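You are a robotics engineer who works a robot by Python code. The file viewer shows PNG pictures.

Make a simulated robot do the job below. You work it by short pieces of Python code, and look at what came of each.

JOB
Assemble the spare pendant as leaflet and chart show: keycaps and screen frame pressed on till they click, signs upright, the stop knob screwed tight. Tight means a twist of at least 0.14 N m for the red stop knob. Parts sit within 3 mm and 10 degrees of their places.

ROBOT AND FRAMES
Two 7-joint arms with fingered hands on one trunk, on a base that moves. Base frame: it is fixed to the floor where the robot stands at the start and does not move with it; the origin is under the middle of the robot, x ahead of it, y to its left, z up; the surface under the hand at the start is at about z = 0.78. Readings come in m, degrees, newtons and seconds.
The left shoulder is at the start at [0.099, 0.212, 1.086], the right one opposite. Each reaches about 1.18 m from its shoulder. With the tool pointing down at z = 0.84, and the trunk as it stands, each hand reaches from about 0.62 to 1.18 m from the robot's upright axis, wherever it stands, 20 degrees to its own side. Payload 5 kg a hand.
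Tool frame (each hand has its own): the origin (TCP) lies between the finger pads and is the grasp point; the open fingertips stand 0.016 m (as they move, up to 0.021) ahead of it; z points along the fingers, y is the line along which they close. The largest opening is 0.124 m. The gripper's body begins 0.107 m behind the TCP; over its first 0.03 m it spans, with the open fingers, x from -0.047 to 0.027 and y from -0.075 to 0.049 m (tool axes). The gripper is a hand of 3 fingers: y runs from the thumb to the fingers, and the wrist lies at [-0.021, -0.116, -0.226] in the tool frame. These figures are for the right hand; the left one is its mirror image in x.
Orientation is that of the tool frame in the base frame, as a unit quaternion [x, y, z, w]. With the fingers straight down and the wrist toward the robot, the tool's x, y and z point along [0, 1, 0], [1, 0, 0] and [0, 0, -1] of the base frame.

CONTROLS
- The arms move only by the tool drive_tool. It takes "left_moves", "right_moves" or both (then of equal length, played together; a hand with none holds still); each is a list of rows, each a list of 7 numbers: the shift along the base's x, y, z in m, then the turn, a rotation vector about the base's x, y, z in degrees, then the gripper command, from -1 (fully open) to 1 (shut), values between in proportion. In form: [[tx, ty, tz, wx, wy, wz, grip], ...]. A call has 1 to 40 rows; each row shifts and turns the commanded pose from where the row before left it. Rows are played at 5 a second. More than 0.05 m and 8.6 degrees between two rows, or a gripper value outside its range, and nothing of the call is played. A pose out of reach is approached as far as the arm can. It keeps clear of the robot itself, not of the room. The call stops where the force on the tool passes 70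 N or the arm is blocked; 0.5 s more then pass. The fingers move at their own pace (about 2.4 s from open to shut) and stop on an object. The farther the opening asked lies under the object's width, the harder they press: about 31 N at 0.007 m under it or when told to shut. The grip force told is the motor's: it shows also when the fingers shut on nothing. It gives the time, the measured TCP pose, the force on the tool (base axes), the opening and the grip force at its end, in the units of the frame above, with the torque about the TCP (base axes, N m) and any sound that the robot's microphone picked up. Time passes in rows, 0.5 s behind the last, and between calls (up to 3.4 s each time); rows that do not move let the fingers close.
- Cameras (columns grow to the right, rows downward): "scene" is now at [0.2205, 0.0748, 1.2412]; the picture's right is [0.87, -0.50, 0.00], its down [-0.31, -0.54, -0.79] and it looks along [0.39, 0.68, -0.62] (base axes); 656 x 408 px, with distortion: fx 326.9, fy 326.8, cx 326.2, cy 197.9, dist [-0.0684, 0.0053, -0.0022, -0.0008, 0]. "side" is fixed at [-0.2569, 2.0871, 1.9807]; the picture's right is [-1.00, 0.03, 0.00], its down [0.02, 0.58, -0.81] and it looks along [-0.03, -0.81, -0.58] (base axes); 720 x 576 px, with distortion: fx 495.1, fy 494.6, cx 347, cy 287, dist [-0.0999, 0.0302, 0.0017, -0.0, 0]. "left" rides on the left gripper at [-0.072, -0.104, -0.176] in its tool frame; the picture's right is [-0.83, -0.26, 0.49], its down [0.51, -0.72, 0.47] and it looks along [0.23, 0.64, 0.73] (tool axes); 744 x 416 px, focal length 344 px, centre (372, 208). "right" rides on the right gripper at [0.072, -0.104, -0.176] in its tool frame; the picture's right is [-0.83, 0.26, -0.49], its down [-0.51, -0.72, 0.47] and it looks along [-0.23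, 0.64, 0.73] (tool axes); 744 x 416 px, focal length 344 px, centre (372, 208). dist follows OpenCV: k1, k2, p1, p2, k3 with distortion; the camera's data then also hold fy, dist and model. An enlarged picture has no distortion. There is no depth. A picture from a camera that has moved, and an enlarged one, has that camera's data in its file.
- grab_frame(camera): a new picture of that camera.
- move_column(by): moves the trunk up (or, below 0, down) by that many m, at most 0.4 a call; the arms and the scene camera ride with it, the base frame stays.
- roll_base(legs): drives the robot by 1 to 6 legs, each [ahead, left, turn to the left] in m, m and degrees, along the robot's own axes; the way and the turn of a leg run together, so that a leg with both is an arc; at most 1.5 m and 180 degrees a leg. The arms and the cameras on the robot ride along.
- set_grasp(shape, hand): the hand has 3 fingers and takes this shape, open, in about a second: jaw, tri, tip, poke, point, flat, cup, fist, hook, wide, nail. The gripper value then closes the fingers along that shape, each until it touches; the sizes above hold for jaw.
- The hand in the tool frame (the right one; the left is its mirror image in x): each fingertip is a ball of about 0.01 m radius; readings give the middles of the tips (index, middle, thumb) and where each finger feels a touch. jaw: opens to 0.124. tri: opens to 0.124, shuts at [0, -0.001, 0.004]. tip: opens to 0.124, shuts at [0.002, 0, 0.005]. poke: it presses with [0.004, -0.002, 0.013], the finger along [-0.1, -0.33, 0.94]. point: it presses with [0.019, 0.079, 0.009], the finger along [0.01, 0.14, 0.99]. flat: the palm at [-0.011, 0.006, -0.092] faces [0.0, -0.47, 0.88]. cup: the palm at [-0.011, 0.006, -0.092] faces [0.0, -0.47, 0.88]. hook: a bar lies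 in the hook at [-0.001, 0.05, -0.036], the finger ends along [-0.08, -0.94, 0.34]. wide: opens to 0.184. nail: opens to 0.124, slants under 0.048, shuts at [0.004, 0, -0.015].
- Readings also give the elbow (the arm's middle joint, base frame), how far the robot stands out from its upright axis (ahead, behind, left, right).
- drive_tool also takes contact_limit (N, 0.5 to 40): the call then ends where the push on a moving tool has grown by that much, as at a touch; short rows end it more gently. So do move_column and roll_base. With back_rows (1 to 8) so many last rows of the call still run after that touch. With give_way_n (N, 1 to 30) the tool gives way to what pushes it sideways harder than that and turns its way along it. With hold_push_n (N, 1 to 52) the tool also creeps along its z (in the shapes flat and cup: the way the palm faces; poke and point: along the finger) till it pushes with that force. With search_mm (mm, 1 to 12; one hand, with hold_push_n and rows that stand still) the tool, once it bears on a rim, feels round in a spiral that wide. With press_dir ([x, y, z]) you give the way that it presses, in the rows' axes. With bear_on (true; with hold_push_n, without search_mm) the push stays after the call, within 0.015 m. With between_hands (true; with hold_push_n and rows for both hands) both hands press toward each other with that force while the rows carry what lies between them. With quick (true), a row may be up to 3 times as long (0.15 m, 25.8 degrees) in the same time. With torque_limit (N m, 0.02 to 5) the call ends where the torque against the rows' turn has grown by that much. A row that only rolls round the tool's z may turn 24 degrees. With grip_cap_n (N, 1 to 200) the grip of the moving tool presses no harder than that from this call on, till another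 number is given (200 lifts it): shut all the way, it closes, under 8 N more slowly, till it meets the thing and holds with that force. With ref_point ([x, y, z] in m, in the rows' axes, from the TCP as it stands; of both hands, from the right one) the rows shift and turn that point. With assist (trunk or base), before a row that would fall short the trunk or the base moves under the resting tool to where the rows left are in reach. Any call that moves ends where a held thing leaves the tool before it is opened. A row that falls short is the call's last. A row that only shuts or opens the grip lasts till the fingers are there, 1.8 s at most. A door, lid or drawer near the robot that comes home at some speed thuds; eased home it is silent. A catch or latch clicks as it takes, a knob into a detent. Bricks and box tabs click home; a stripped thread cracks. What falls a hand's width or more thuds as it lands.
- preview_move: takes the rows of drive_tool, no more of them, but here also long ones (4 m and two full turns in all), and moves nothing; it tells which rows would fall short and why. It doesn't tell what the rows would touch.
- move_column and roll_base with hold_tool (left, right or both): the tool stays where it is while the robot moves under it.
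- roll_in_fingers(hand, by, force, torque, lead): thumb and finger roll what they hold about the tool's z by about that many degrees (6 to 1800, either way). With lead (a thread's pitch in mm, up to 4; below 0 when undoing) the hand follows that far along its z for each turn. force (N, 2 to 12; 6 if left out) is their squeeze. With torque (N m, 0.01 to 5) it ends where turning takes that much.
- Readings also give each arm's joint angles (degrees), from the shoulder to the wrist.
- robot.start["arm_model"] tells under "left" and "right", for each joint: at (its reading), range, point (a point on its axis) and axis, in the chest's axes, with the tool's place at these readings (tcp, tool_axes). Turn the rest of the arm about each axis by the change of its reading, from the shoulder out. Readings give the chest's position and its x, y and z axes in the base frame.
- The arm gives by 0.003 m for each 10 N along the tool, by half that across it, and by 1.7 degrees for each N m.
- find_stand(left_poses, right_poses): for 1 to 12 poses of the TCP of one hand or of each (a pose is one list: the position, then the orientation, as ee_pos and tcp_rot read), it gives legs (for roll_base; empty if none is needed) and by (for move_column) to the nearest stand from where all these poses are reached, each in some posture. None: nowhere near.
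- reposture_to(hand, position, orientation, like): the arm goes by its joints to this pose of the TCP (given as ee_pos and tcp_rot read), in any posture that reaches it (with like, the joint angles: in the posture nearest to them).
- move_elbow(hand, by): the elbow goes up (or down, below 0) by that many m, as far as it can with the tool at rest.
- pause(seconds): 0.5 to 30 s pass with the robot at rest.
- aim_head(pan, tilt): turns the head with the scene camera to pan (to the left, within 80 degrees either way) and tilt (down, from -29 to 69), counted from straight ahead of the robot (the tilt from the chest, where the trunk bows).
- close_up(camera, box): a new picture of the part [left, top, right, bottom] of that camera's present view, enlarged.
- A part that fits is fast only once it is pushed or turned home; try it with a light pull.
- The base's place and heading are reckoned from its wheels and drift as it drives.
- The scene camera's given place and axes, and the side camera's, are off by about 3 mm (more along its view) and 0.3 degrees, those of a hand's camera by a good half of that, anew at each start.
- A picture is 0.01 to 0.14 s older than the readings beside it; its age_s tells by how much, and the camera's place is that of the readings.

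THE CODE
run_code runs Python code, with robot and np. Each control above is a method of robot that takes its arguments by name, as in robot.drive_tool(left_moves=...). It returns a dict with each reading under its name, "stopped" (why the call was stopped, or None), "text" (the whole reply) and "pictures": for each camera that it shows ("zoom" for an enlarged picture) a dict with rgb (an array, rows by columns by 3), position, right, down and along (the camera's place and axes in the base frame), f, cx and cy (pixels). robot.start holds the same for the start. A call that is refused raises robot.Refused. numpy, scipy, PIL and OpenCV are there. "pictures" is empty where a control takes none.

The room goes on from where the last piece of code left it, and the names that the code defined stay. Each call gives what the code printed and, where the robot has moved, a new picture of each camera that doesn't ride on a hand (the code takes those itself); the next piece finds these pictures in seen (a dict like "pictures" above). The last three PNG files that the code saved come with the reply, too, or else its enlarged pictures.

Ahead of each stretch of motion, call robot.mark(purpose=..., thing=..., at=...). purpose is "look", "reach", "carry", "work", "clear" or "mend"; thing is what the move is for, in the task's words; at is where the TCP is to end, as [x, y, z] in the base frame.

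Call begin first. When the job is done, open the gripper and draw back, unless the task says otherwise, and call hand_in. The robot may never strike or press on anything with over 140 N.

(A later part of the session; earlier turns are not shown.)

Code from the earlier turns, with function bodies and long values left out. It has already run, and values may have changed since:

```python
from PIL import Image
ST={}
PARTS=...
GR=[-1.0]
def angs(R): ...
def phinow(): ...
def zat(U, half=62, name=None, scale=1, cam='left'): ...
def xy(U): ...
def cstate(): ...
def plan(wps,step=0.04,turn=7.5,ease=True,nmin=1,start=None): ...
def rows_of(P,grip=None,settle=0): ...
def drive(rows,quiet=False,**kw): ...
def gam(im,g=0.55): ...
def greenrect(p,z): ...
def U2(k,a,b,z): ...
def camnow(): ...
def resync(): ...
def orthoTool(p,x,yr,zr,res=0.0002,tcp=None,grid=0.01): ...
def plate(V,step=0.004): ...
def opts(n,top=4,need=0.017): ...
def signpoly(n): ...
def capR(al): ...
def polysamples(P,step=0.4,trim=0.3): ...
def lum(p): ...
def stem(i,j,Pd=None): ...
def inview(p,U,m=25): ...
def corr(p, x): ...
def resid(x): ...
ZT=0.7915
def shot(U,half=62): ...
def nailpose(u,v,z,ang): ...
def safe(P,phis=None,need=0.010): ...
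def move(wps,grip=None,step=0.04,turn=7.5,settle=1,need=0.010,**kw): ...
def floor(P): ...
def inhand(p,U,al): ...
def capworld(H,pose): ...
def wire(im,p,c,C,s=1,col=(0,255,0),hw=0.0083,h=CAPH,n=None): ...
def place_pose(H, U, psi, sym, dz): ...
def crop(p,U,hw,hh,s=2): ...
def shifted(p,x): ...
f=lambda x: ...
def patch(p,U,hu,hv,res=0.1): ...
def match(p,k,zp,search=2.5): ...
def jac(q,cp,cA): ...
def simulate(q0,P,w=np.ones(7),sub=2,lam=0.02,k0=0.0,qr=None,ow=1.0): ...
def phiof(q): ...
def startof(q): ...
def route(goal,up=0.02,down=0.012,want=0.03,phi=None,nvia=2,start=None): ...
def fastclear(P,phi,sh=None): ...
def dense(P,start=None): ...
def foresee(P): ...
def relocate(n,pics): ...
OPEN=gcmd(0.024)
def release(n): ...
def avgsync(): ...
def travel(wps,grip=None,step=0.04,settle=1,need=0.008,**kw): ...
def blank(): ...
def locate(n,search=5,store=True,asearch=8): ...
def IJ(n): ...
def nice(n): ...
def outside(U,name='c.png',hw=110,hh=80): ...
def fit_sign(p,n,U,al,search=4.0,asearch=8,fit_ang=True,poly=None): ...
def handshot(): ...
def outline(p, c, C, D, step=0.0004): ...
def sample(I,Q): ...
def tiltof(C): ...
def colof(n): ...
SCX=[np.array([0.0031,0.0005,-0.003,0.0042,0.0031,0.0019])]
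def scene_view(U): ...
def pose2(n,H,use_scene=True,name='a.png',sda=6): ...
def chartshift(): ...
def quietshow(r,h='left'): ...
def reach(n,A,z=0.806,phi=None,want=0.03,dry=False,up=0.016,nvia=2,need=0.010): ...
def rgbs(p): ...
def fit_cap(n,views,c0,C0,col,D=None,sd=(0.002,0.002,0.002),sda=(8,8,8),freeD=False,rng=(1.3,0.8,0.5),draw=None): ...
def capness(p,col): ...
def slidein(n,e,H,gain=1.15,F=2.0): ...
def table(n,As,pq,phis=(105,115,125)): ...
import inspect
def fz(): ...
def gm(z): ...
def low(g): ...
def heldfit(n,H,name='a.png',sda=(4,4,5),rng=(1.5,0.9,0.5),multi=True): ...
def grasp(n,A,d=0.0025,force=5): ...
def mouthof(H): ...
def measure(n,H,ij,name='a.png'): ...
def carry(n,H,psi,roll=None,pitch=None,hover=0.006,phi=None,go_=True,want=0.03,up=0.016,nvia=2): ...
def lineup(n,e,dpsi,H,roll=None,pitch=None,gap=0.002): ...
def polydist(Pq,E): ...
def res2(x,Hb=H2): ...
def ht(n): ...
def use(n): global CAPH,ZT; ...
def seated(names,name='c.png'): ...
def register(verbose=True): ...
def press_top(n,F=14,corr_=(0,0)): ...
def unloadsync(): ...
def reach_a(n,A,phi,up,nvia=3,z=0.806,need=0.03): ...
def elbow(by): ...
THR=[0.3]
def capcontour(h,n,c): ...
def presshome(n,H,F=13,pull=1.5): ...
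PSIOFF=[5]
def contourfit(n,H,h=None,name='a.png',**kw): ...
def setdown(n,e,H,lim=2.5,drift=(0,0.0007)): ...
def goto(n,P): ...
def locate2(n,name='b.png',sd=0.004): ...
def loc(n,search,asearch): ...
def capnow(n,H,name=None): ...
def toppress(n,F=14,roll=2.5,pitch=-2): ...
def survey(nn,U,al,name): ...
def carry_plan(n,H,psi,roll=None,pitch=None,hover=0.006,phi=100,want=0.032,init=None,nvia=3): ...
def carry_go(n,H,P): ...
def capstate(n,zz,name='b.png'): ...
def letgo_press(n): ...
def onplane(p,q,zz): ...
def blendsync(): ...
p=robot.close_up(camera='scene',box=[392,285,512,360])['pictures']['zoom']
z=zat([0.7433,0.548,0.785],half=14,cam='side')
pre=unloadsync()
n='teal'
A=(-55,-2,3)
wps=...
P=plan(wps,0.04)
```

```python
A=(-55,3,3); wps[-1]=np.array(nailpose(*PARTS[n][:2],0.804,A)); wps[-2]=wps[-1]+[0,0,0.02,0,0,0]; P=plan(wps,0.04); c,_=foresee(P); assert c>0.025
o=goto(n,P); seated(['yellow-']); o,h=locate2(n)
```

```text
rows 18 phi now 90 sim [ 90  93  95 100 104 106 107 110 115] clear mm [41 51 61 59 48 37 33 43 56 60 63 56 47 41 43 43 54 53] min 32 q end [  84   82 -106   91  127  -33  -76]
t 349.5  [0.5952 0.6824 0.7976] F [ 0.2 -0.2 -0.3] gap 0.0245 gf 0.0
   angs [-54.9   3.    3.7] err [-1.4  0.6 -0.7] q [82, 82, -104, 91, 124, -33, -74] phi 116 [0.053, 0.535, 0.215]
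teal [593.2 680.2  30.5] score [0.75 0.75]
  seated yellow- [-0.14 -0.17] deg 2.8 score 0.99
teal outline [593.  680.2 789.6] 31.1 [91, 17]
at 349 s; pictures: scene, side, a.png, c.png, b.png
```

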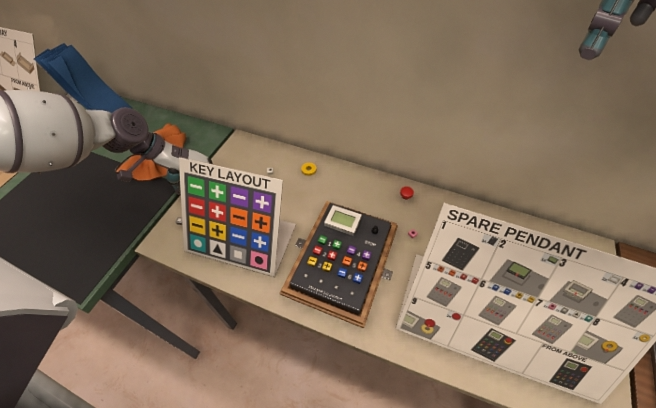

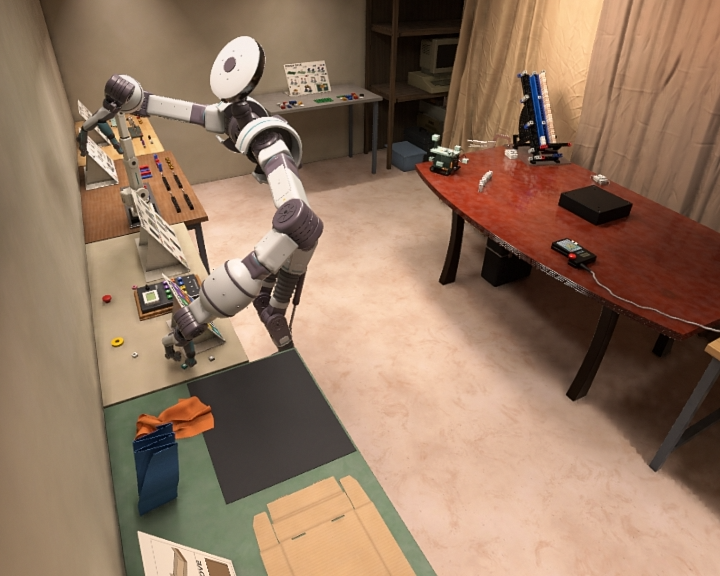

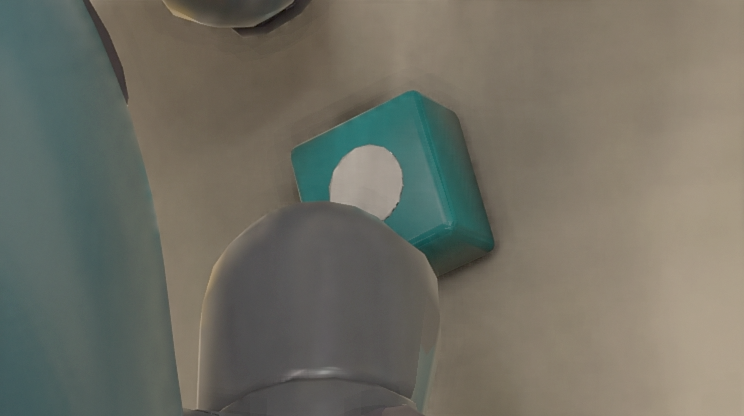

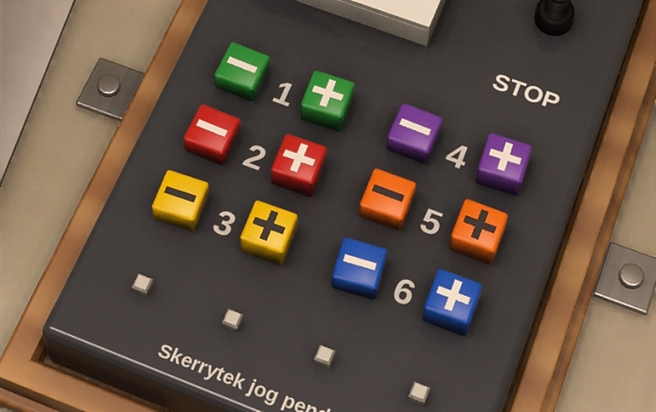

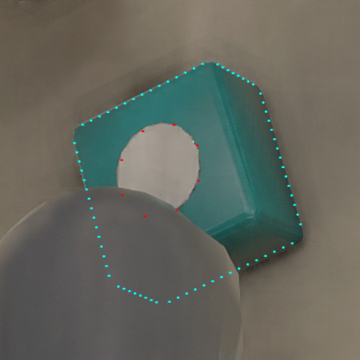

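```python
PARTS[n]=(0.593,0.6802,30.8,90)
H=grasp(n,A,0.0024); print(np.round(angs(capR(0)@H[1].T),1),ST['left_touch'],phinow())
P1=carry_plan(n,H,-90,roll=2,pitch=3,phi=105,init=[(0.52,0.70,0.86,-62,3,3),(0.44,0.58,0.89,-72,3,3),(0.44,0.41,0.885,-82,3,3)])
P2=carry_plan(n,H,-90,roll=2,pitch=3,phi=105,init=[(0.66,0.58,0.87,-58,-2,3),(0.68,0.39,0.90,-55,0,3),(0.56,0.25,0.88,-70,0,3),(0.48,0.28,0.865,-82,2,3)])
```

```text
teal [593.2 680.2  30.8] score [0.76 0.75]
teal outline [593.  680.2 789.6] 31.1 [91, 17]
t 350.3  [0.5981 0.6819 0.7814] F [ 0.6  0.2 -0.2] gap 0.0245 gf 0.2
teal [593.3 680.6  31.1] score [0.99 1.  ]
teal outline [593.1 680.6 789.6] 31.1 [103, 24]
  off mm [-0.9 -0.2  0.1] tool [-0.8 -0.4 -0.2]
t 351.8  [0.5974 0.6809 0.7822] F [-0.1 -0.1  0.5] gap 0.0088 gf 4.7
  held [-4.1 -3.4 -8. ] [np.float64(30.4), np.float64(0.9)] [93, 13] z samples [781.3 781.4 781.6 782.2]
[-84.8   3.5   2.3] [[0.0001, 0.0061, -0.0059], None, [0.0006, -0.011, -0.0066]] 117.25129620489935
[[0.487, 0.739, 0.869, -62.952, 2.601, 3.0], [0.406, 0.592, 0.905, -73.173, 3.214, 3.0], [0.443, 0.412, 0.879, -80.967, 2.903, 3.0]] [  0.4781   0.3035   0.8303 -84.5682   2.       3.    ]
rows 21 phi now 117 sim [116 115 116 115 115 114 112 109 105 100 100] clear mm [53 46 41 31 39 34 32 31 44 58 65 65 62 57 50 45 46 48 38 35 31] min 29 q end [ 76  68 -99 127  73 -37 -29]
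every row is in reach
left fingertips at the last pose, as now bent (base frame): [[0.319, 0.456, 0.843], [0.326, 0.477,
[[0.647, 0.572, 0.862, -57.479, -1.728, 3.0], [0.663, 0.391, 0.889, -61.951, -0.304, 3.0], [0.556, 0.275, 0.874, -74.212, 0.0, 3.0], [0.491, 0.292, 0.86, -82.215, 1.803, 3.0]] [  0.4781   0.3035   0.8303 -84.5682   2.       3.    ]
rows 19 phi now 117 sim [116 111 107 105 104 102 102 102 103 106] clear mm [53 42 36 41 44 48 53 52 50 48 41 32 35 32 36 43 46 35 31] min 31 q end [  90   67 -114  127   73  -32  -26]
every row is in reach
left fingertips at the last pose, as now bent (base frame): [[0.319, 0.456, 0.843], [0.326, 0.477,
at 352 s; pictures: scene, side, a.png
```

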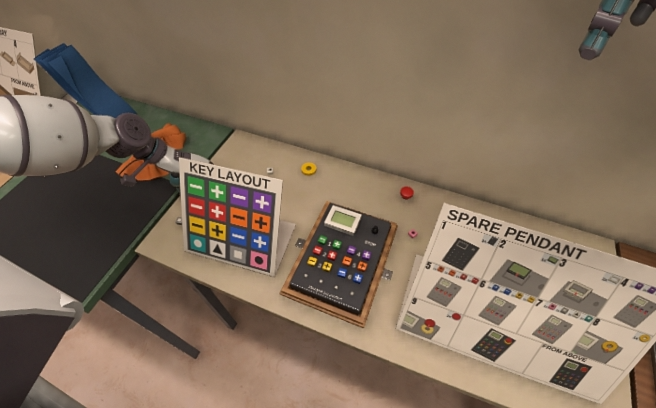

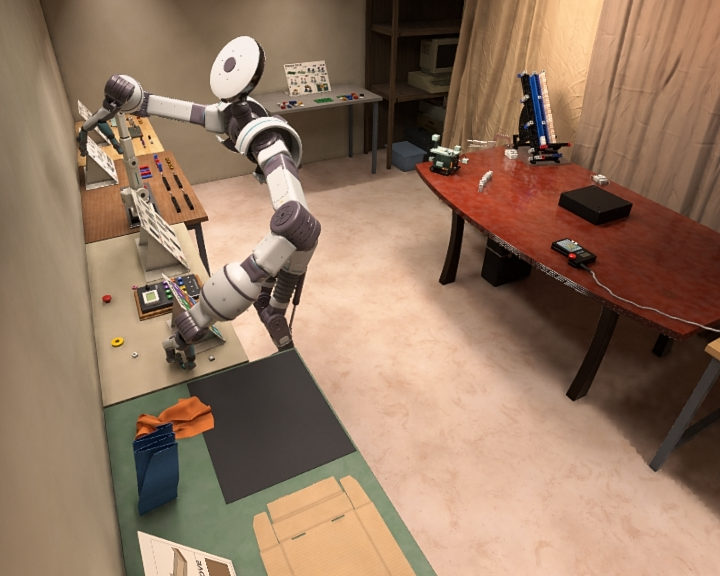

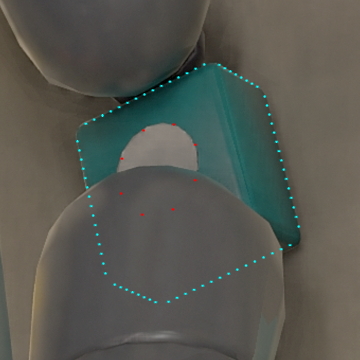

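```python
e,dpsi,H2=carry_go(n,H,P2); print(ST['left_touch'])
THR[0]=0.2; Hc,h,q=contourfit(n,H2,name='b.png'); print(np.round(Hc[0]*1000,1),q,np.round(angs(capR(0)@Hc[1].T),1),np.round(mouthof(Hc)*1000,1),np.round(mouthof(H2)*1000,1))
```

```text
t 356.4  [0.4776 0.3033 0.8311] F [ 0.3 -0.1 -0.2] gap 0.0084 gf 5.8
   angs [-84.4   2.1   2.8] err [-0.5 -0.2  0.8] q [90, 66, -115, 127, 72, -31, -25] phi 106 [0.034, 0.14, 0.318]
cap [471.4 303.8 838.1  -0.2] tilt 2.7 in hand [-4.5 -3.5 -8. ] [95, 13] marks 8 | mouth to stem mm [  2.67   3.62 -16.  ] turn 0.4 level at [3.7 4.9]
[[0.0004, 0.0073, -0.0061], None, [0.0025, -0.0099, -0.005]]
[-4.5 -3.2 -8. ] (112, 35, 0.08, 0.47) [-87.4   1.9  -2.6] [-4.9 -3.7  2.1] [-5.2 -2.7  2.1]
at 356 s; pictures: scene, side, a.png, b.png
```

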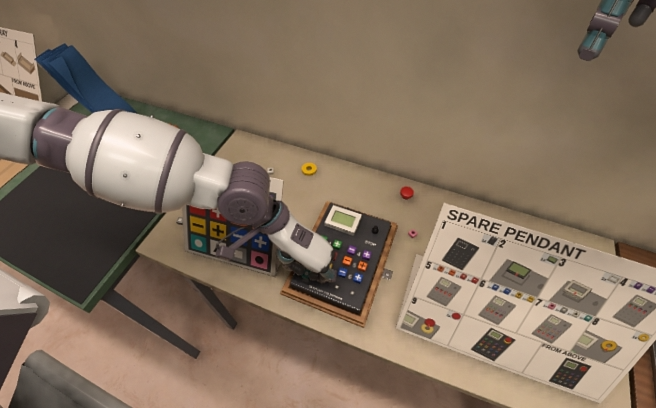

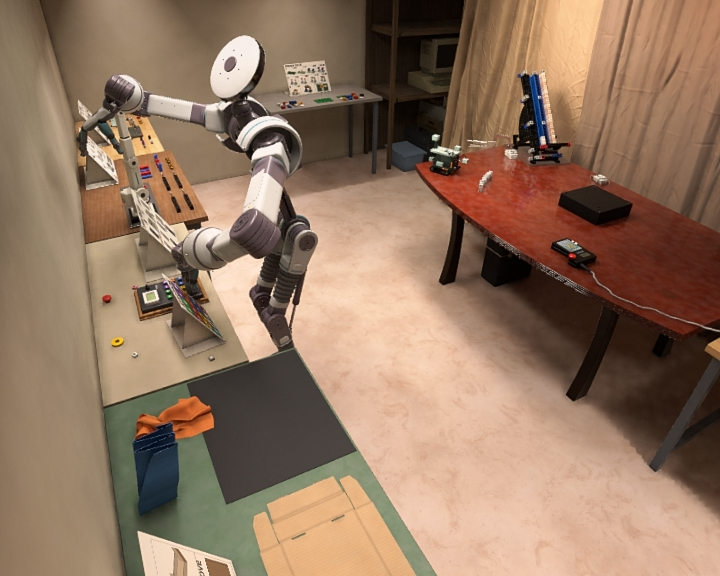

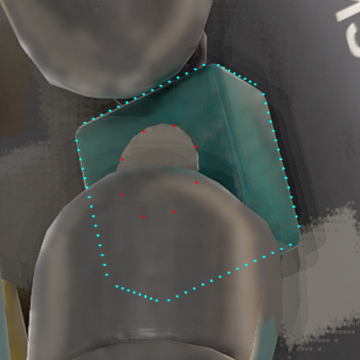

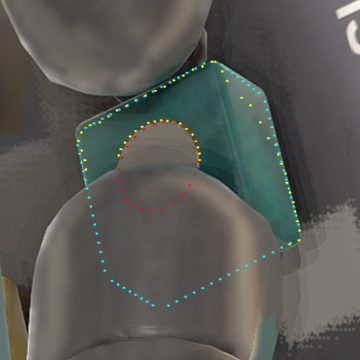

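```python
e,dpsi,H2=lineup(n,e*[0.92,0.92,1],dpsi,H2,pitch=4,gap=0.002)
if np.hypot(e[0],e[1])<0.0017: e,dpsi,H2=setdown(n,e,H2,lim=2.5,drift=(0,0.0004))
```

```text
t 357.0  [0.4788 0.306  0.8278] F [0.3 0.1 0.5] gap 0.0084 gf 4.7
cap [473.8 308.5 834.7  -0.3] tilt 1.6 in hand [-4.5 -3.4 -8.1] [105, 13] marks 8 | mouth to stem mm [ -0.29  -0.91 -12.15] turn 0.5 level at [3.1 2.9]
t 359.1 stopped in row 8 (left hand): the force on the tool changed  [0.4801 0.3041 0.8223] F [-0.1 -0.4  0.9] gap 0.0086 gf 4.9
cap [475.2 307.6 830.    0.1] tilt 1.2 in hand [-4.5 -3.4 -8.1] [105, 13] marks 8 | mouth to stem mm [-0.04  0.21 -6.95] turn 0.1 level at [2.9 3.1]
at 359 s; pictures: scene, side, a.png
```

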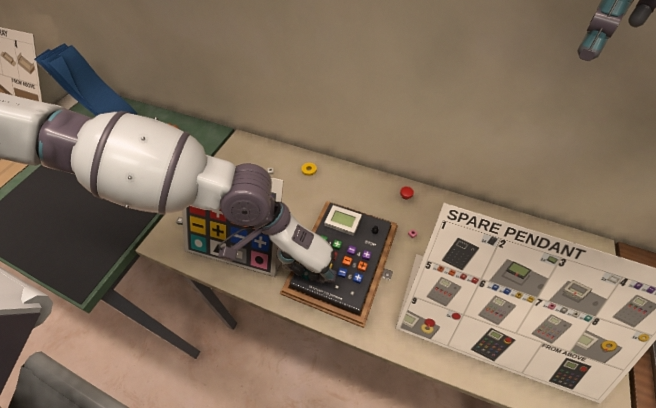

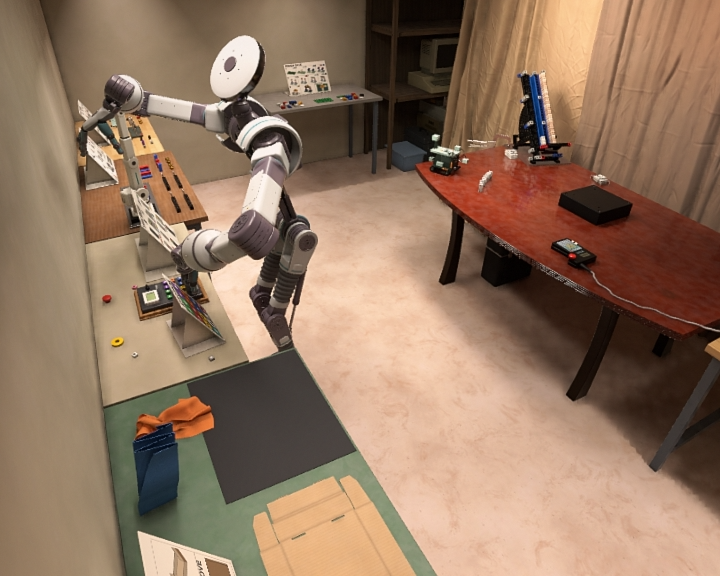

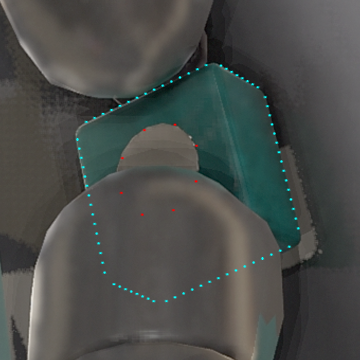

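```python
ok=presshome(n,H2); print(ok)
if ok is True:
    release(nice(n))
    n='tri'; use(n)
    o=fit_sign(z,n,np.array([0.7433,0.548,ZT]),117,search=8); print(np.round(o,4))
    PARTS[n]=(0.7433,0.548,117,360)
    for ps in(24,32):
        for r_ in(-8,0,6,12): print(ps,r_,[[int(1000*fastclear(np.array([nailpose(0.7433,0.548,0.787,(ps,r_,p_))]),ph)[0]) for ph in(100,115,130)] for p_ in(0,5,10,14)])
    for ps in(-148,-140):
        for r_ in(-8,0,8,16): print(ps,r_,[[int(1000*fastclear(np.array([nailpose(0.7433,0.548,0.787,(ps,r_,p_))]),ph)[0]) for ph in(100,115,130)] for p_ in(0,5,10)])
```

```text
t 360.5  [0.4793 0.3047 0.8193] F [ 0.2  0.9 10. ] gap 0.0107 gf 8.0 heard: snap
  centre of push (tool x,y mm) [ -4.4 -10.5] touch [[0.0005, 0.0064, -0.0074], None, [-0.0003, -0.0112, -0.0071]]
t 361.4  [0.4796 0.3044 0.8205] F [-0.5  0.3  0.2] gap 0.0095 gf 5.1
  f 11.0 -> 0.2 after 5.1 mm; next 0.9 mm
t 362.1  [0.4794 0.305  0.8205] F [-0.4 -0.4 -0.5] gap 0.0094 gf 4.9
  pull [-0.18, -0.55, -0.51]
True
[  0.7375   0.552  118.7625   0.9921   0.9771  -0.0541]
24 -8 [[-17, -13, -14], [-4, 2, 0], [0, 19, 20], [5, 25, 38]]
24 0 [[-9, -6, -7], [-1, 11, 10], [6, 26, 30], [13, 33, 48]]
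24 6 [[-7, 0, 0], [0, 19, 19], [9, 31, 39], [18, 39, 48]]
24 12 [[-9, 7, 5], [0, 21, 24], [11, 33, 45], [20, 41, 45]]
32 -8 [[-17, -15, -15], [-5, 0, 0], [0, 19, 17], [4, 25, 33]]
32 0 [[-8, -2, -4], [-1, 14, 12], [6, 27, 31], [13, 34, 47]]
32 6 [[-8, 5, 3], [0, 21, 21], [11, 32, 42], [20, 40, 50]]
32 12 [[-8, 12, 14], [3, 24, 33], [15, 36, 50], [23, 45, 47]]
-148 -8 [[-46, -47, -48], [-31, -30, -30], [-16, -16, -14]]
-148 0 [[-31, -32, -33], [-13, -14, -15], [1, 2, 3]]
-148 8 [[-16, -17, -19], [2, 1, 0], [20, 20, 18]]
-148 16 [[-1, -3, -5], [17, 16, 13], [37, 35, 33]]
-140 -8 [[-44, -45, -46], [-28, -29, -30], [-16, -15, -13]]
-140 0 [[-26, -27, -28], [-9, -10, -12], [5, 6, 5]]
-140 8 [[-7, -8, -10], [10, 8, 6], [28, 26, 24]]
-140 16 [[11, 9, 7], [29, 27, 25], [37, 46, 43]]
at 363 s; pictures: scene, side
```

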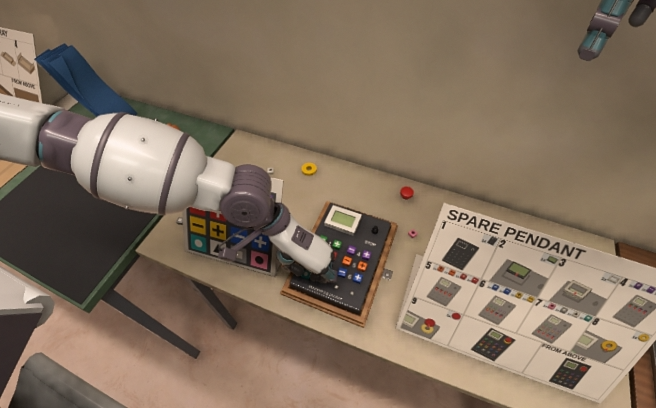

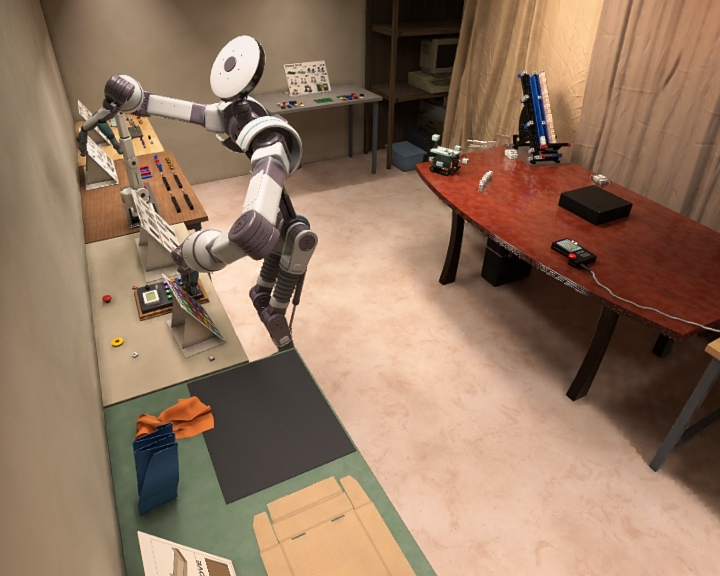

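```python
PARTS[n]=(0.7425,0.548,118,360); A=(30,7,10)
goal=np.array(nailpose(0.7425,0.548,0.804,A)); top=goal+[0,-0.01,0.085,-3,0,0]
wps=route(top,up=0.016,down=0,phi=92,want=0.035,init=[(0.53,0.27,0.875,-60,2,4),(0.62,0.29,0.885,-30,3,6),(0.70,0.42,0.90,5,5,8)]); print(np.round(wps,3)[1:].tolist())
P=plan(wps,0.04); foresee(P); print(np.round(fastclear(P,85)*1000))
Pd=plan([goal],0.03) if False else np.array([top+(goal-top)*x for x in(0.3,0.6,0.85,1)])
for ph in(105,115,125,135): print(ph,np.round(fastclear(Pd,ph)*1000))
print(robot.preview_move(left_moves=rows_of(np.vstack([P,Pd]),None,0))['text'][:200])
```

```text
[[0.532, 0.286, 0.874, -60.52, 1.987, 4.0], [0.612, 0.309, 0.882, -33.011, 2.966, 6.0], [0.694, 0.426, 0.894, 2.321, 4.967, 8.0], [0.741, 0.542, 0.883, 27.0, 7.0, 10.0]]
rows 17 phi now 106 sim [106 102  99  97  95  95  95  96  96] clear mm [33 41 49 52 53 50 45 43 40 38 37 46 63 75 69 57 54] min 30 q end [ 86  63 -92 102  48 -71  75]
[33. 41. 49. 52. 53. 50. 45. 43. 40. 38. 37. 46. 63. 75. 69. 57. 54.]
105 [54. 54. 43. 33.]
115 [54. 54. 52. 46.]
125 [54. 54. 52. 47.]
135 [54. 54. 51. 46.]
every row is in reach
left fingertips at the last pose, as now bent (base frame): [[0.475, 0.816, 0.809], [0.457, 0.812, 0.858], [0.454, 0.789, 0.818]]
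at 363 s; pictures: scene, side
```

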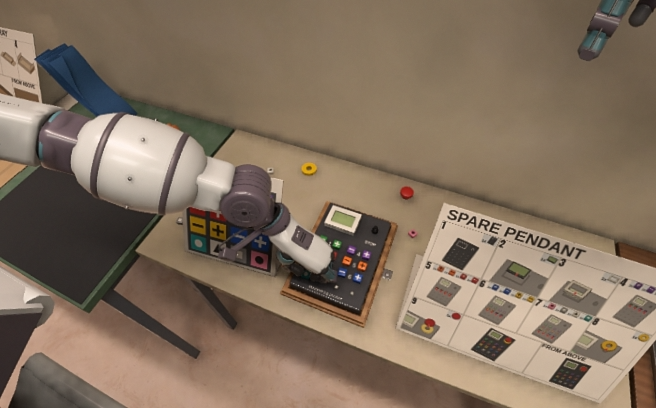

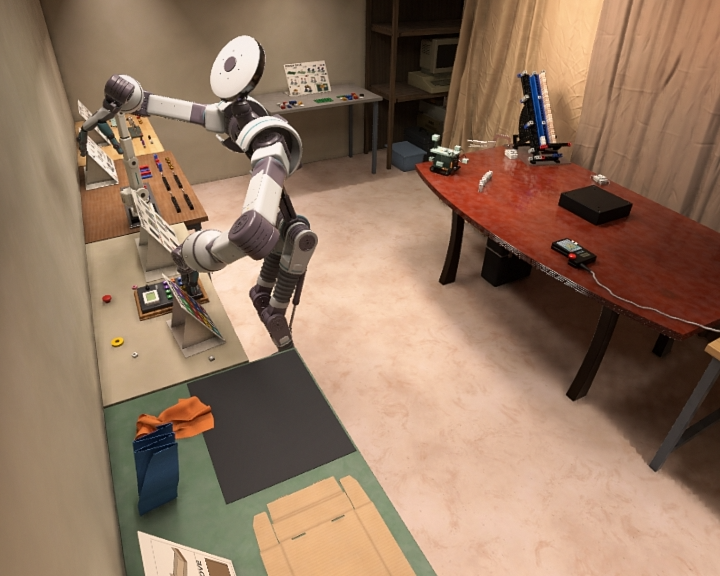

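```python
robot.mark(purpose='reach',thing=nice(n),at=[float(x) for x in xy([*PARTS[n][:2],0.782])]); print(nice(n))
r=drive(rows_of(P,[GR[0]]*2+[OPEN]*(len(P)-2),0))
elbow(float(np.clip(np.radians(128-phinow())*0.28,0.03,0.18)))
o,p=locate(n,6,True,asearch=8); Image.fromarray(gam(p['rgb'],0.7)).save('b.png')
goal=np.array(nailpose(*PARTS[n][:2],0.803,A)); s=cstate(); Pd=np.array([s+(goal-s)*x for x in(0.35,0.7,0.92,1)])
c=fastclear(Pd,phinow()-12); print(np.round(c*1000)); assert c.min()>0.025
r=drive(rows_of(Pd,None,1))
o,p=locate(n,5,False,asearch=8); Image.fromarray(gam(p['rgb'],0.7)).save('a.png')
z=zat([0.66,0.52,0.93],half=70,cam='side'); Image.fromarray(gam(z['rgb'],0.8)).save('c.png')
```

```text
white triangle keycap
t 367.5  [0.7411 0.5429 0.8869] F [0.6 0.5 0.1] gap 0.0216 gf 0.0
   angs [26.9  7.3 10.4] err [-0.1  0.7  3.5] q [85, 63, -90, 101, 48, -71, 73] phi 96 [0.095, 0.326, 0.049]
t 369.8  [0.742  0.5412 0.8867] F [ 0.   0.  -0.4] gap 0.0216 gf 0.0
phi 127 [0.0897, 0.8028, 1.4162] [ 0.742   0.5412  0.8867 27.1033  7.2224 10.2594]
tri [744.3 547.1 118.2] score [0.99 1.  ]
[53. 53. 51. 45.]
t 371.3  [0.7433 0.55   0.7975] F [ 0.3  0.5 -0.1] gap 0.0217 gf 0.0
   angs [29.7  7.1 10.1] err [ 0.3 -1.3  0.1] q [103, 54, -126, 94, 50, -55, 90] phi 118 [0.052, 0.339, 0.046]
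tri [743.5 546.8 117.8] score [0.97 1.  ]
at 371 s; pictures: scene, side, b.png, a.png, c.png
```

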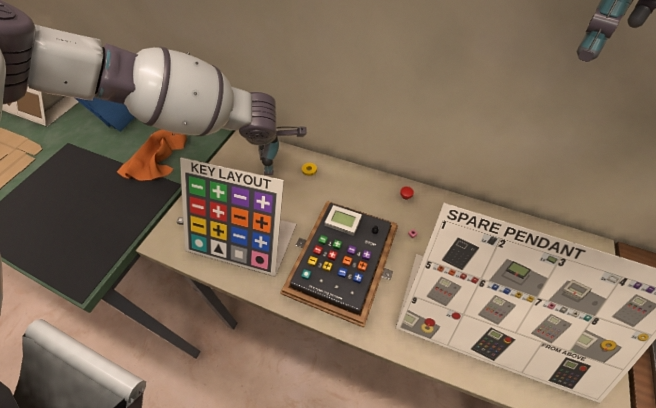

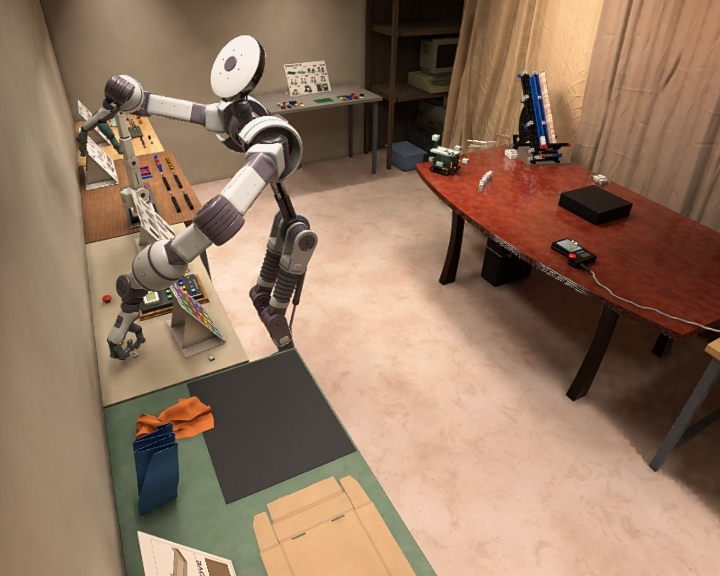

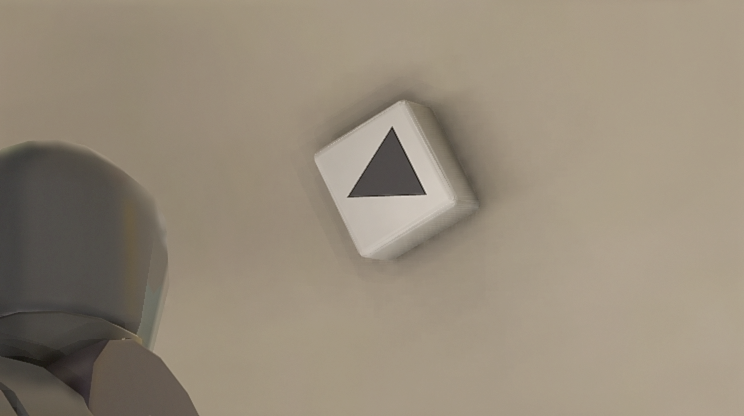

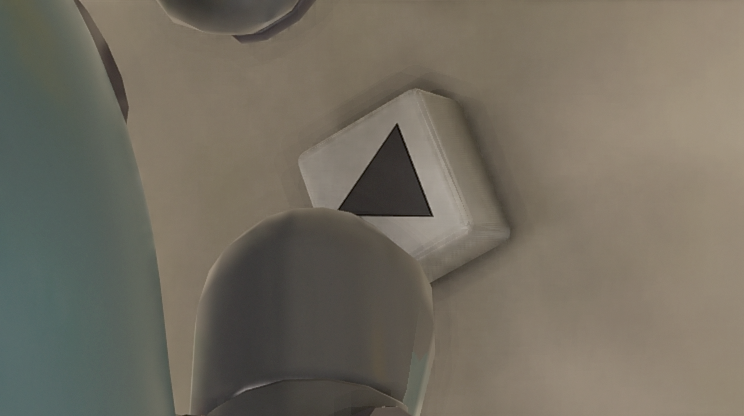

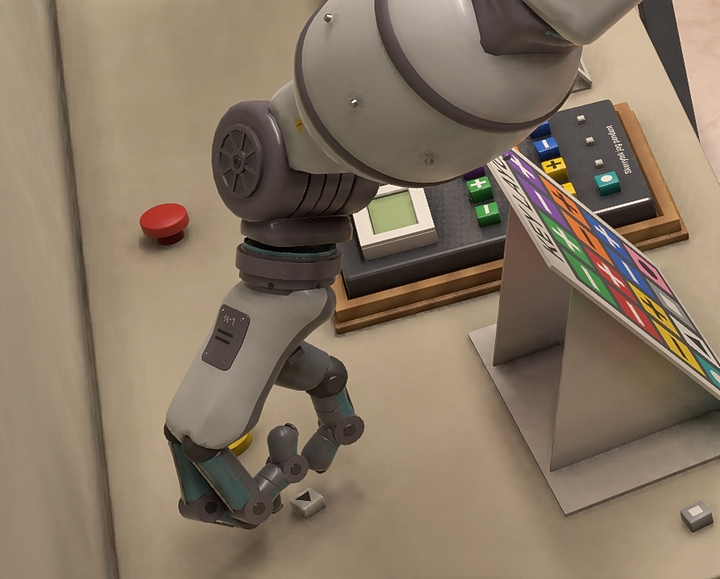

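```python
RINGV=[shot([0.794,0.449,0.786],60)]; Image.fromarray(gam(RINGV[0]['rgb'],0.7)).save('b.png')
RINGV.append(shifted(zat([0.794,0.449,0.786],half=20,cam='scene'),SCX[0])); KNOBV=[shifted(zat([0.81,0.157,0.795],half=20,cam='scene'),SCX[0])]
seated(['teal'],None)
PSIOFF[0]=3.5; PARTS[n]=(0.7435,0.5468,118,360)
H=grasp(n,A,0.0028); PSIOFF[0]=5; print(np.round(angs(capR(0)@H[1].T),1),ST['left_touch'],phinow())
P=carry_plan(n,H,-90,roll=4,pitch=7,phi=105,init=[(0.735,0.53,0.86,25,7,10),(0.694,0.42,0.894,0,5,8),(0.612,0.30,0.882,-35,3,7),(0.53,0.265,0.874,-62,3,7)])
```

```text
seated teal [-0.1  -0.12] deg 0.2 score 0.91
tri [743.5 546.8 117.8] score [0.99 1.  ]
t 372.3  [0.7434 0.5507 0.7826] F [-0.2  0.2 -0.1] gap 0.0217 gf 0.0
tri [745.2 547.  118.1] score [0.99 1.  ]
  off mm [ 0.2 -0.2 -0.5] tool [-0.4  0.1  0.5]
t 373.6  [0.7434 0.5509 0.7826] F [ 0.1 -0.1  0.2] gap 0.0106 gf 5.2
  held [-3.6 -1.9 -8.1] [np.float64(116.1), np.float64(2.4)] [109, 58] z samples [780.9 782.6 780.9 782.6]
[-84.4   5.    9.2] [[0.0008, 0.0086, -0.0065], None, [0.0007, -0.0099, -0.0062]] 115.91820373638382
[[0.73, 0.521, 0.845, 22.221, 6.883, 10.0], [0.689, 0.422, 0.883, -1.925, 4.988, 8.0], [0.607, 0.307, 0.88, -36.961, 3.049, 7.0], [0.53, 0.274, 0.87, -63.113, 3.018, 7.0]] [  0.4777   0.2701   0.8302 -84.1936   4.       7.    ]
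rows 19 phi now 116 sim [115 112 111 110 110 111 113 117 123 125] clear mm [40 57 60 61 62 55 45 36 32 35 42 47 55 63 65 66 67 66 64] min 32 q end [ 114   49 -146  129   44  -21   16]
every row is in reach
left fingertips at the last pose, as now bent (base frame): [[0.333, 0.422, 0.841], [0.339, 0.442,
at 374 s; pictures: scene, side, b.png, a.png
```

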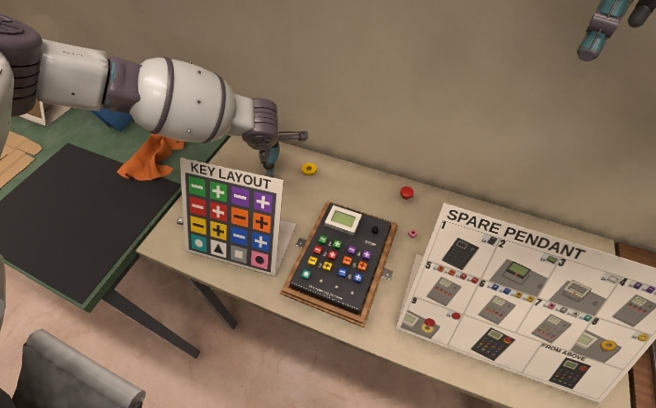

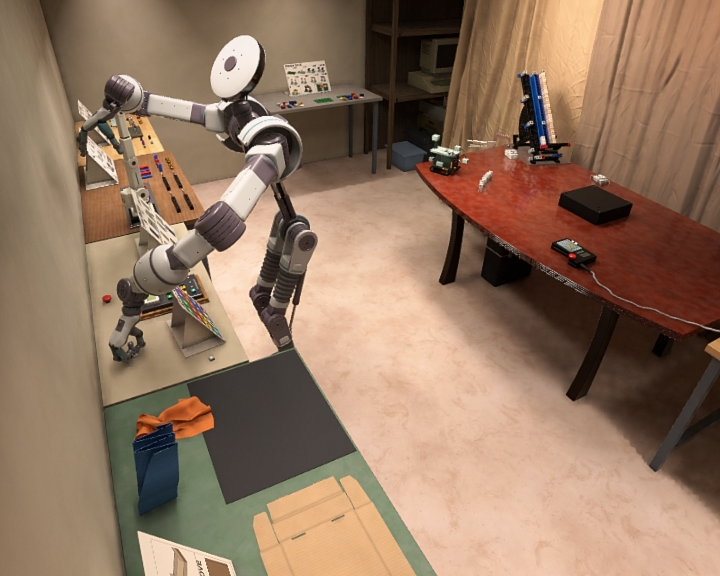

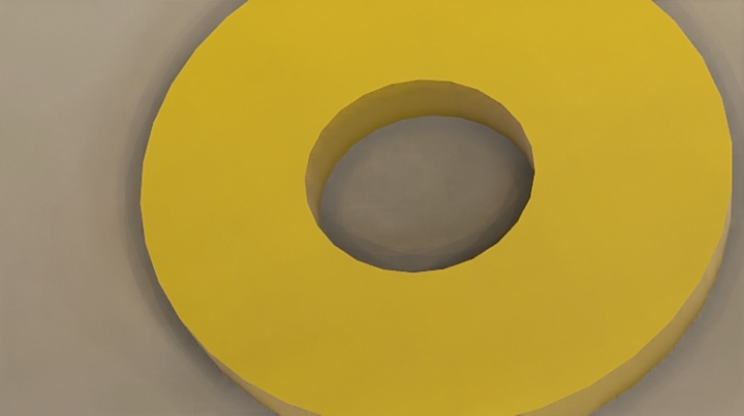

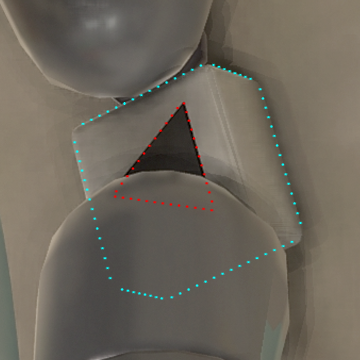

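```python
c=fastclear(P,np.r_[np.linspace(112,95,5),np.full(len(P)-5,92)]); print(np.round(c*1000)); assert c.min()>0.02
e,dpsi,H2=carry_go(n,H,P); print(ST['left_touch'])
```

```text
[44. 57. 60. 62. 62. 55. 45. 36. 32. 35. 42. 47. 55. 63. 65. 66. 67. 66. 63.]
t 378.2  [0.4751 0.2698 0.8298] F [-0.1 -0.3 -0.5] gap 0.0094 gf 5.3
   angs [-84.1   3.9   6.6] err [-2.6 -0.2 -0.4] q [99, 58, -125, 129, 56, -31, -4] phi 110 [0.064, 0.105, 0.323]
cap [470.8 270.9 838.6  -0.1] tilt 1.2 in hand [-4.  -2.3 -8.1] [109, 56] marks 7 | mouth to stem mm [  3.45   1.83 -16.06] turn 0.4 level at [5.1 7. ]
[[-0.0005, 0.0073, -0.0059], None, [0.0019, -0.0101, -0.0064]]
at 378 s; pictures: scene, side, a.png
```

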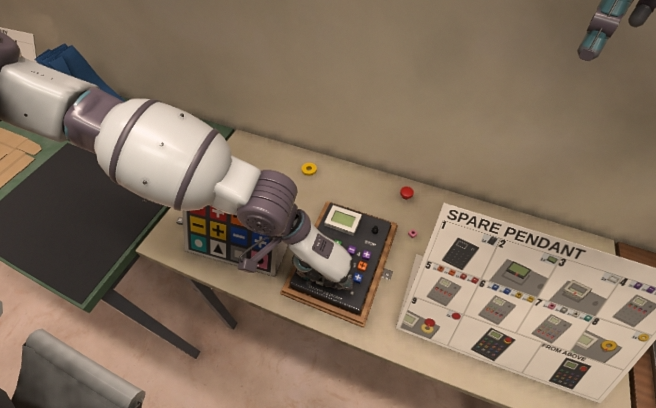

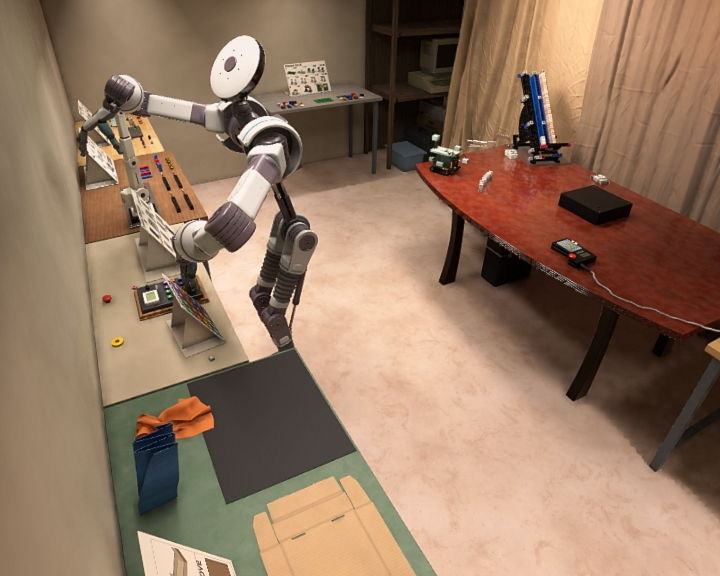

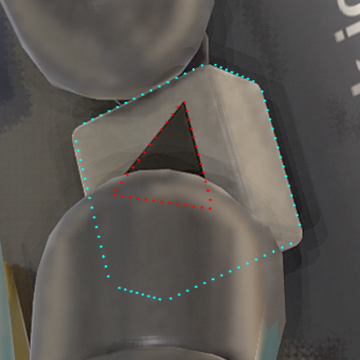

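```python
e,dpsi,H2=lineup(n,e*[0.92,0.92,1],dpsi,H2,gap=0.002)
if np.hypot(e[0],e[1])<0.0017: e,dpsi,H2=setdown(n,e,H2,lim=2.5,drift=(0,0.0002))
```

```text
t 378.9  [0.4797 0.2713 0.8248] F [ 0.1 -0.1 -0.3] gap 0.0092 gf 4.9
cap [475.2 273.8 834.2   1.7] tilt 2.7 in hand [-4.2 -2.8 -8.1] [108, 54] marks 8 | mouth to stem mm [ -0.8    0.08 -11.81] turn -1.4 level at [4.6 9.3]
t 380.7 stopped in row 6 (left hand): the force on the tool changed  [0.4792 0.2719 0.8229] F [-2.2 -0.6 -0.7] gap 0.0096 gf 4.9
cap [475.4 271.2 830.2   3. ] tilt 4.8 in hand [-4.4 -2.8 -8.1] [108, 54] marks 8 | mouth to stem mm [-0.36  0.61 -8.15] turn -2.8 level at [ 7.  10.3]
at 381 s; pictures: scene, side, a.png
```

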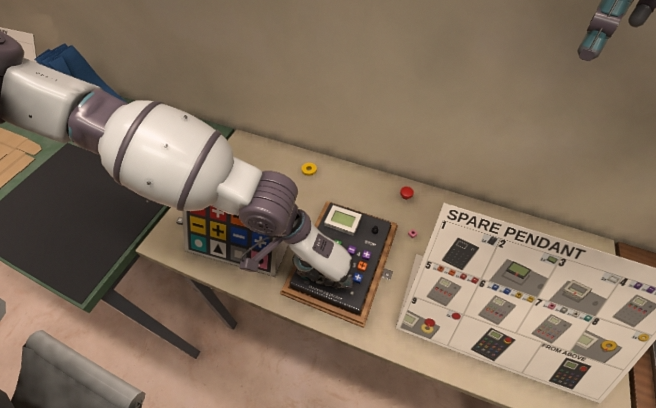

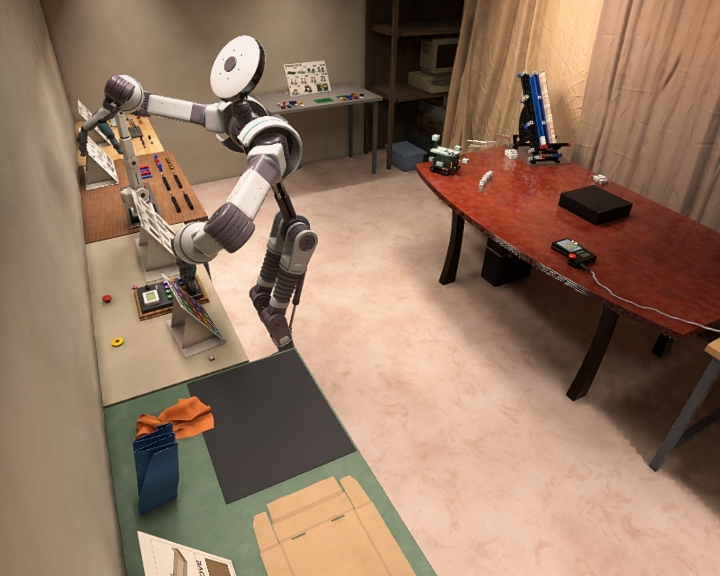

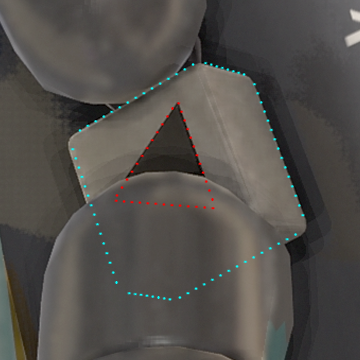

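```python
PS=inspect.getsource(presshome).replace("pull=1.5):","pull=1.8,shift=(0,0)):").replace("drive([trow()]*6,","drive([trow(shift[0],shift[1])]+[trow()]*5,"); exec(PS)
ok=presshome(n,H2,shift=(-0.0009,0.0001)); print(ok)
if ok is True:
    release(nice(n))
    n='grey'; use(n); print(PARTS[n])
    table(n,[(ps,r_,p_) for ps in(-72,18) for r_ in(0,6) for p_ in(0,4)],[-85],phis=(90,100,110,120))
```

```text
t 382.0  [0.4798 0.2707 0.8188] F [-1.5  1.8 11.3] gap 0.0116 gf 8.1 heard: snap
  centre of push (tool x,y mm) [-2.5 -4.5] touch [[-0.0001, 0.0066, -0.0072], None, [-0.0017, -0.0115, -0.007]]
t 382.9  [0.4808 0.2717 0.8192] F [-1.4  0.6  0.8] gap 0.01 gf 5.3
  f 11.3 -> 0.8 after 5.2 mm; next 1.3 mm
t 383.6  [0.4807 0.2716 0.8193] F [-1.  -0.2 -0.6] gap 0.0099 gf 5.0
  pull [-0.84, -0.54, -0.55]
True
(0.4985, 0.6845, 13.4, 90)
grey [-72, 0, 0] [9, 9, 9, 9] place {-85: [39, 40]}
grey [-72, 0, 4] [10, 10, 10, 10] place {-85: [50, 51]}
grey [-72, 6, 0] [1, 1, 1, 1] place {-85: [60, 61]}
grey [-72, 6, 4] [2, 2, 2, 2] place {-85: [70, 70]}
grey [18, 0, 0] [32, 32, 32, 32] place {-85: [39, 40]}
grey [18, 0, 4] [33, 33, 33, 33] place {-85: [50, 51]}
grey [18, 6, 0] [24, 24, 24, 24] place {-85: [60, 61]}
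grey [18, 6, 4] [24, 24, 24, 24] place {-85: [70, 70]}
at 385 s; pictures: scene, side
```

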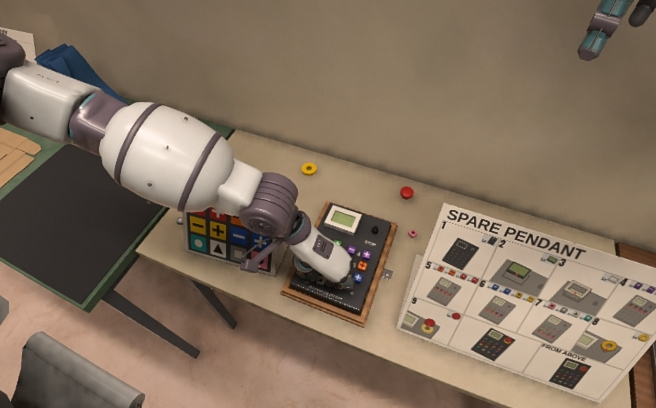

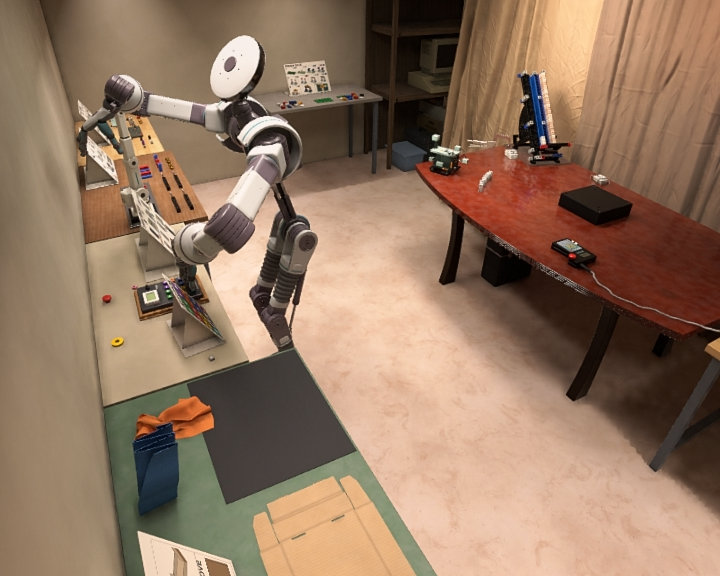

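```python
table(n,[(ps,r_,p_) for ps in(-66,-72) for r_ in(-8,-14) for p_ in(0,4)]+[(18,-3,3)],[-85],phis=(100,120))
A=(18,-1,3); goal=nailpose(*PARTS[n][:2],0.803,A)
wps=route(goal,up=0.016,down=0.02,phi=100,want=0.035,init=[(0.45,0.38,0.885,-70,3,5),(0.44,0.54,0.93,-40,0,4),(0.47,0.68,0.89,-8,0,3)]); print(np.round(wps,3)[1:-2].tolist())
P=plan(wps,0.04); foresee(P); print(robot.preview_move(left_moves=rows_of(P,None,0))['text'][:200])
```

```text
grey [-66, -8, 0] [22, 22] place {-85: [13, 13]}
grey [-66, -8, 4] [24, 24] place {-85: [25, 25]}
grey [-66, -14, 0] [31, 31] place {-85: [-5, -5]}
grey [-66, -14, 4] [32, 32] place {-85: [8, 8]}
grey [-72, -8, 0] [18, 18] place {-85: [13, 13]}
grey [-72, -8, 4] [19, 19] place {-85: [25, 25]}
grey [-72, -14, 0] [26, 26] place {-85: [-5, -5]}
grey [-72, -14, 4] [27, 27] place {-85: [8, 8]}
grey [18, -3, 3] [36, 36] place {-85: [37, 38]}
[[0.45, 0.378, 0.887, -68.136, 2.898, 5.0], [0.409, 0.544, 0.934, -38.39, 0.042, 4.0], [0.425, 0.686, 0.899, -5.645, -0.269, 3.0]]
rows 18 phi now 110 sim [110 110 107 104 101 101 101  99 104] clear mm [62 53 58 50 42 51 59 62 59 51 43 33 38 38 43 43 34 36] min 33 q end [ 123   98 -147  116   25  -35   75]
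every row is in reach
left fingertips at the last pose, as now bent (base frame): [[0.198, 0.84, 0.811], [0.171, 0.84, 0.856], [0.17, 0.817, 0.815]]
at 385 s; pictures: scene, side
```

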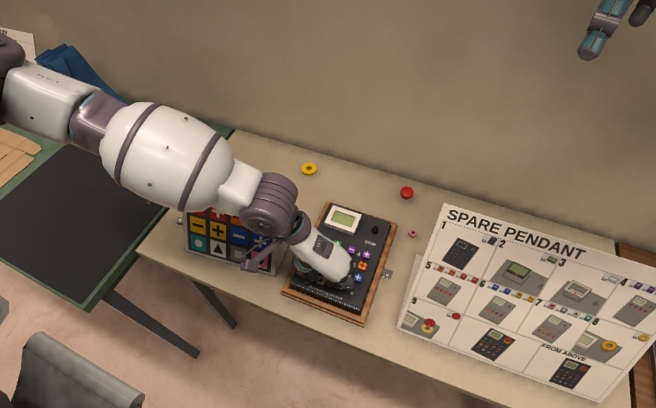

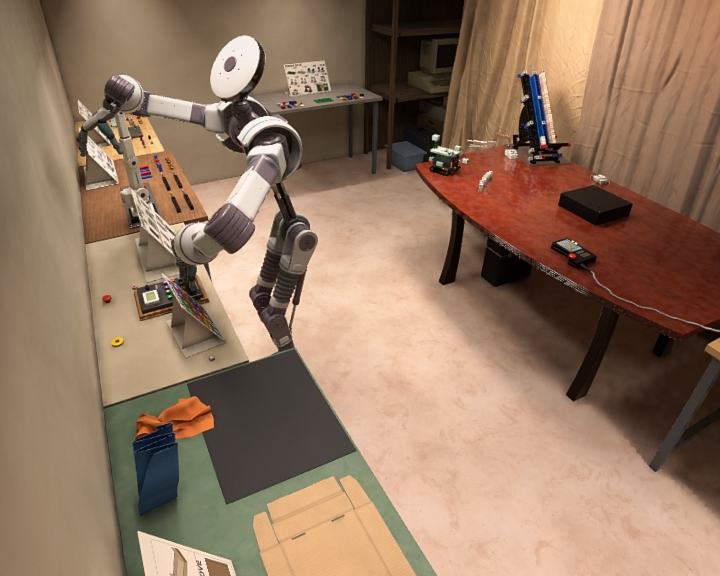

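```python
o=goto(n,P); seated(['tri']); o,h=locate2(n)
```

```text
t 389.3  [0.4996 0.688  0.7994] F [-0.1  0.3 -0.6] gap 0.0237 gf 0.1
   angs [17.9 -1.   3.3] err [ 0.5 -0.3  2.4] q [107, 94, -136, 115, 22, -34, 80] phi 119 [0.037, 0.494, 0.292]
grey [498.8 684.3  13.2] score [0.75 0.82]
  seated tri [-0.45 -0.21] deg 2.3 score 0.99
grey outline [498.8 684.2 789.6] 13.6 [97, 44]
at 389 s; pictures: scene, side, a.png, c.png, b.png
```

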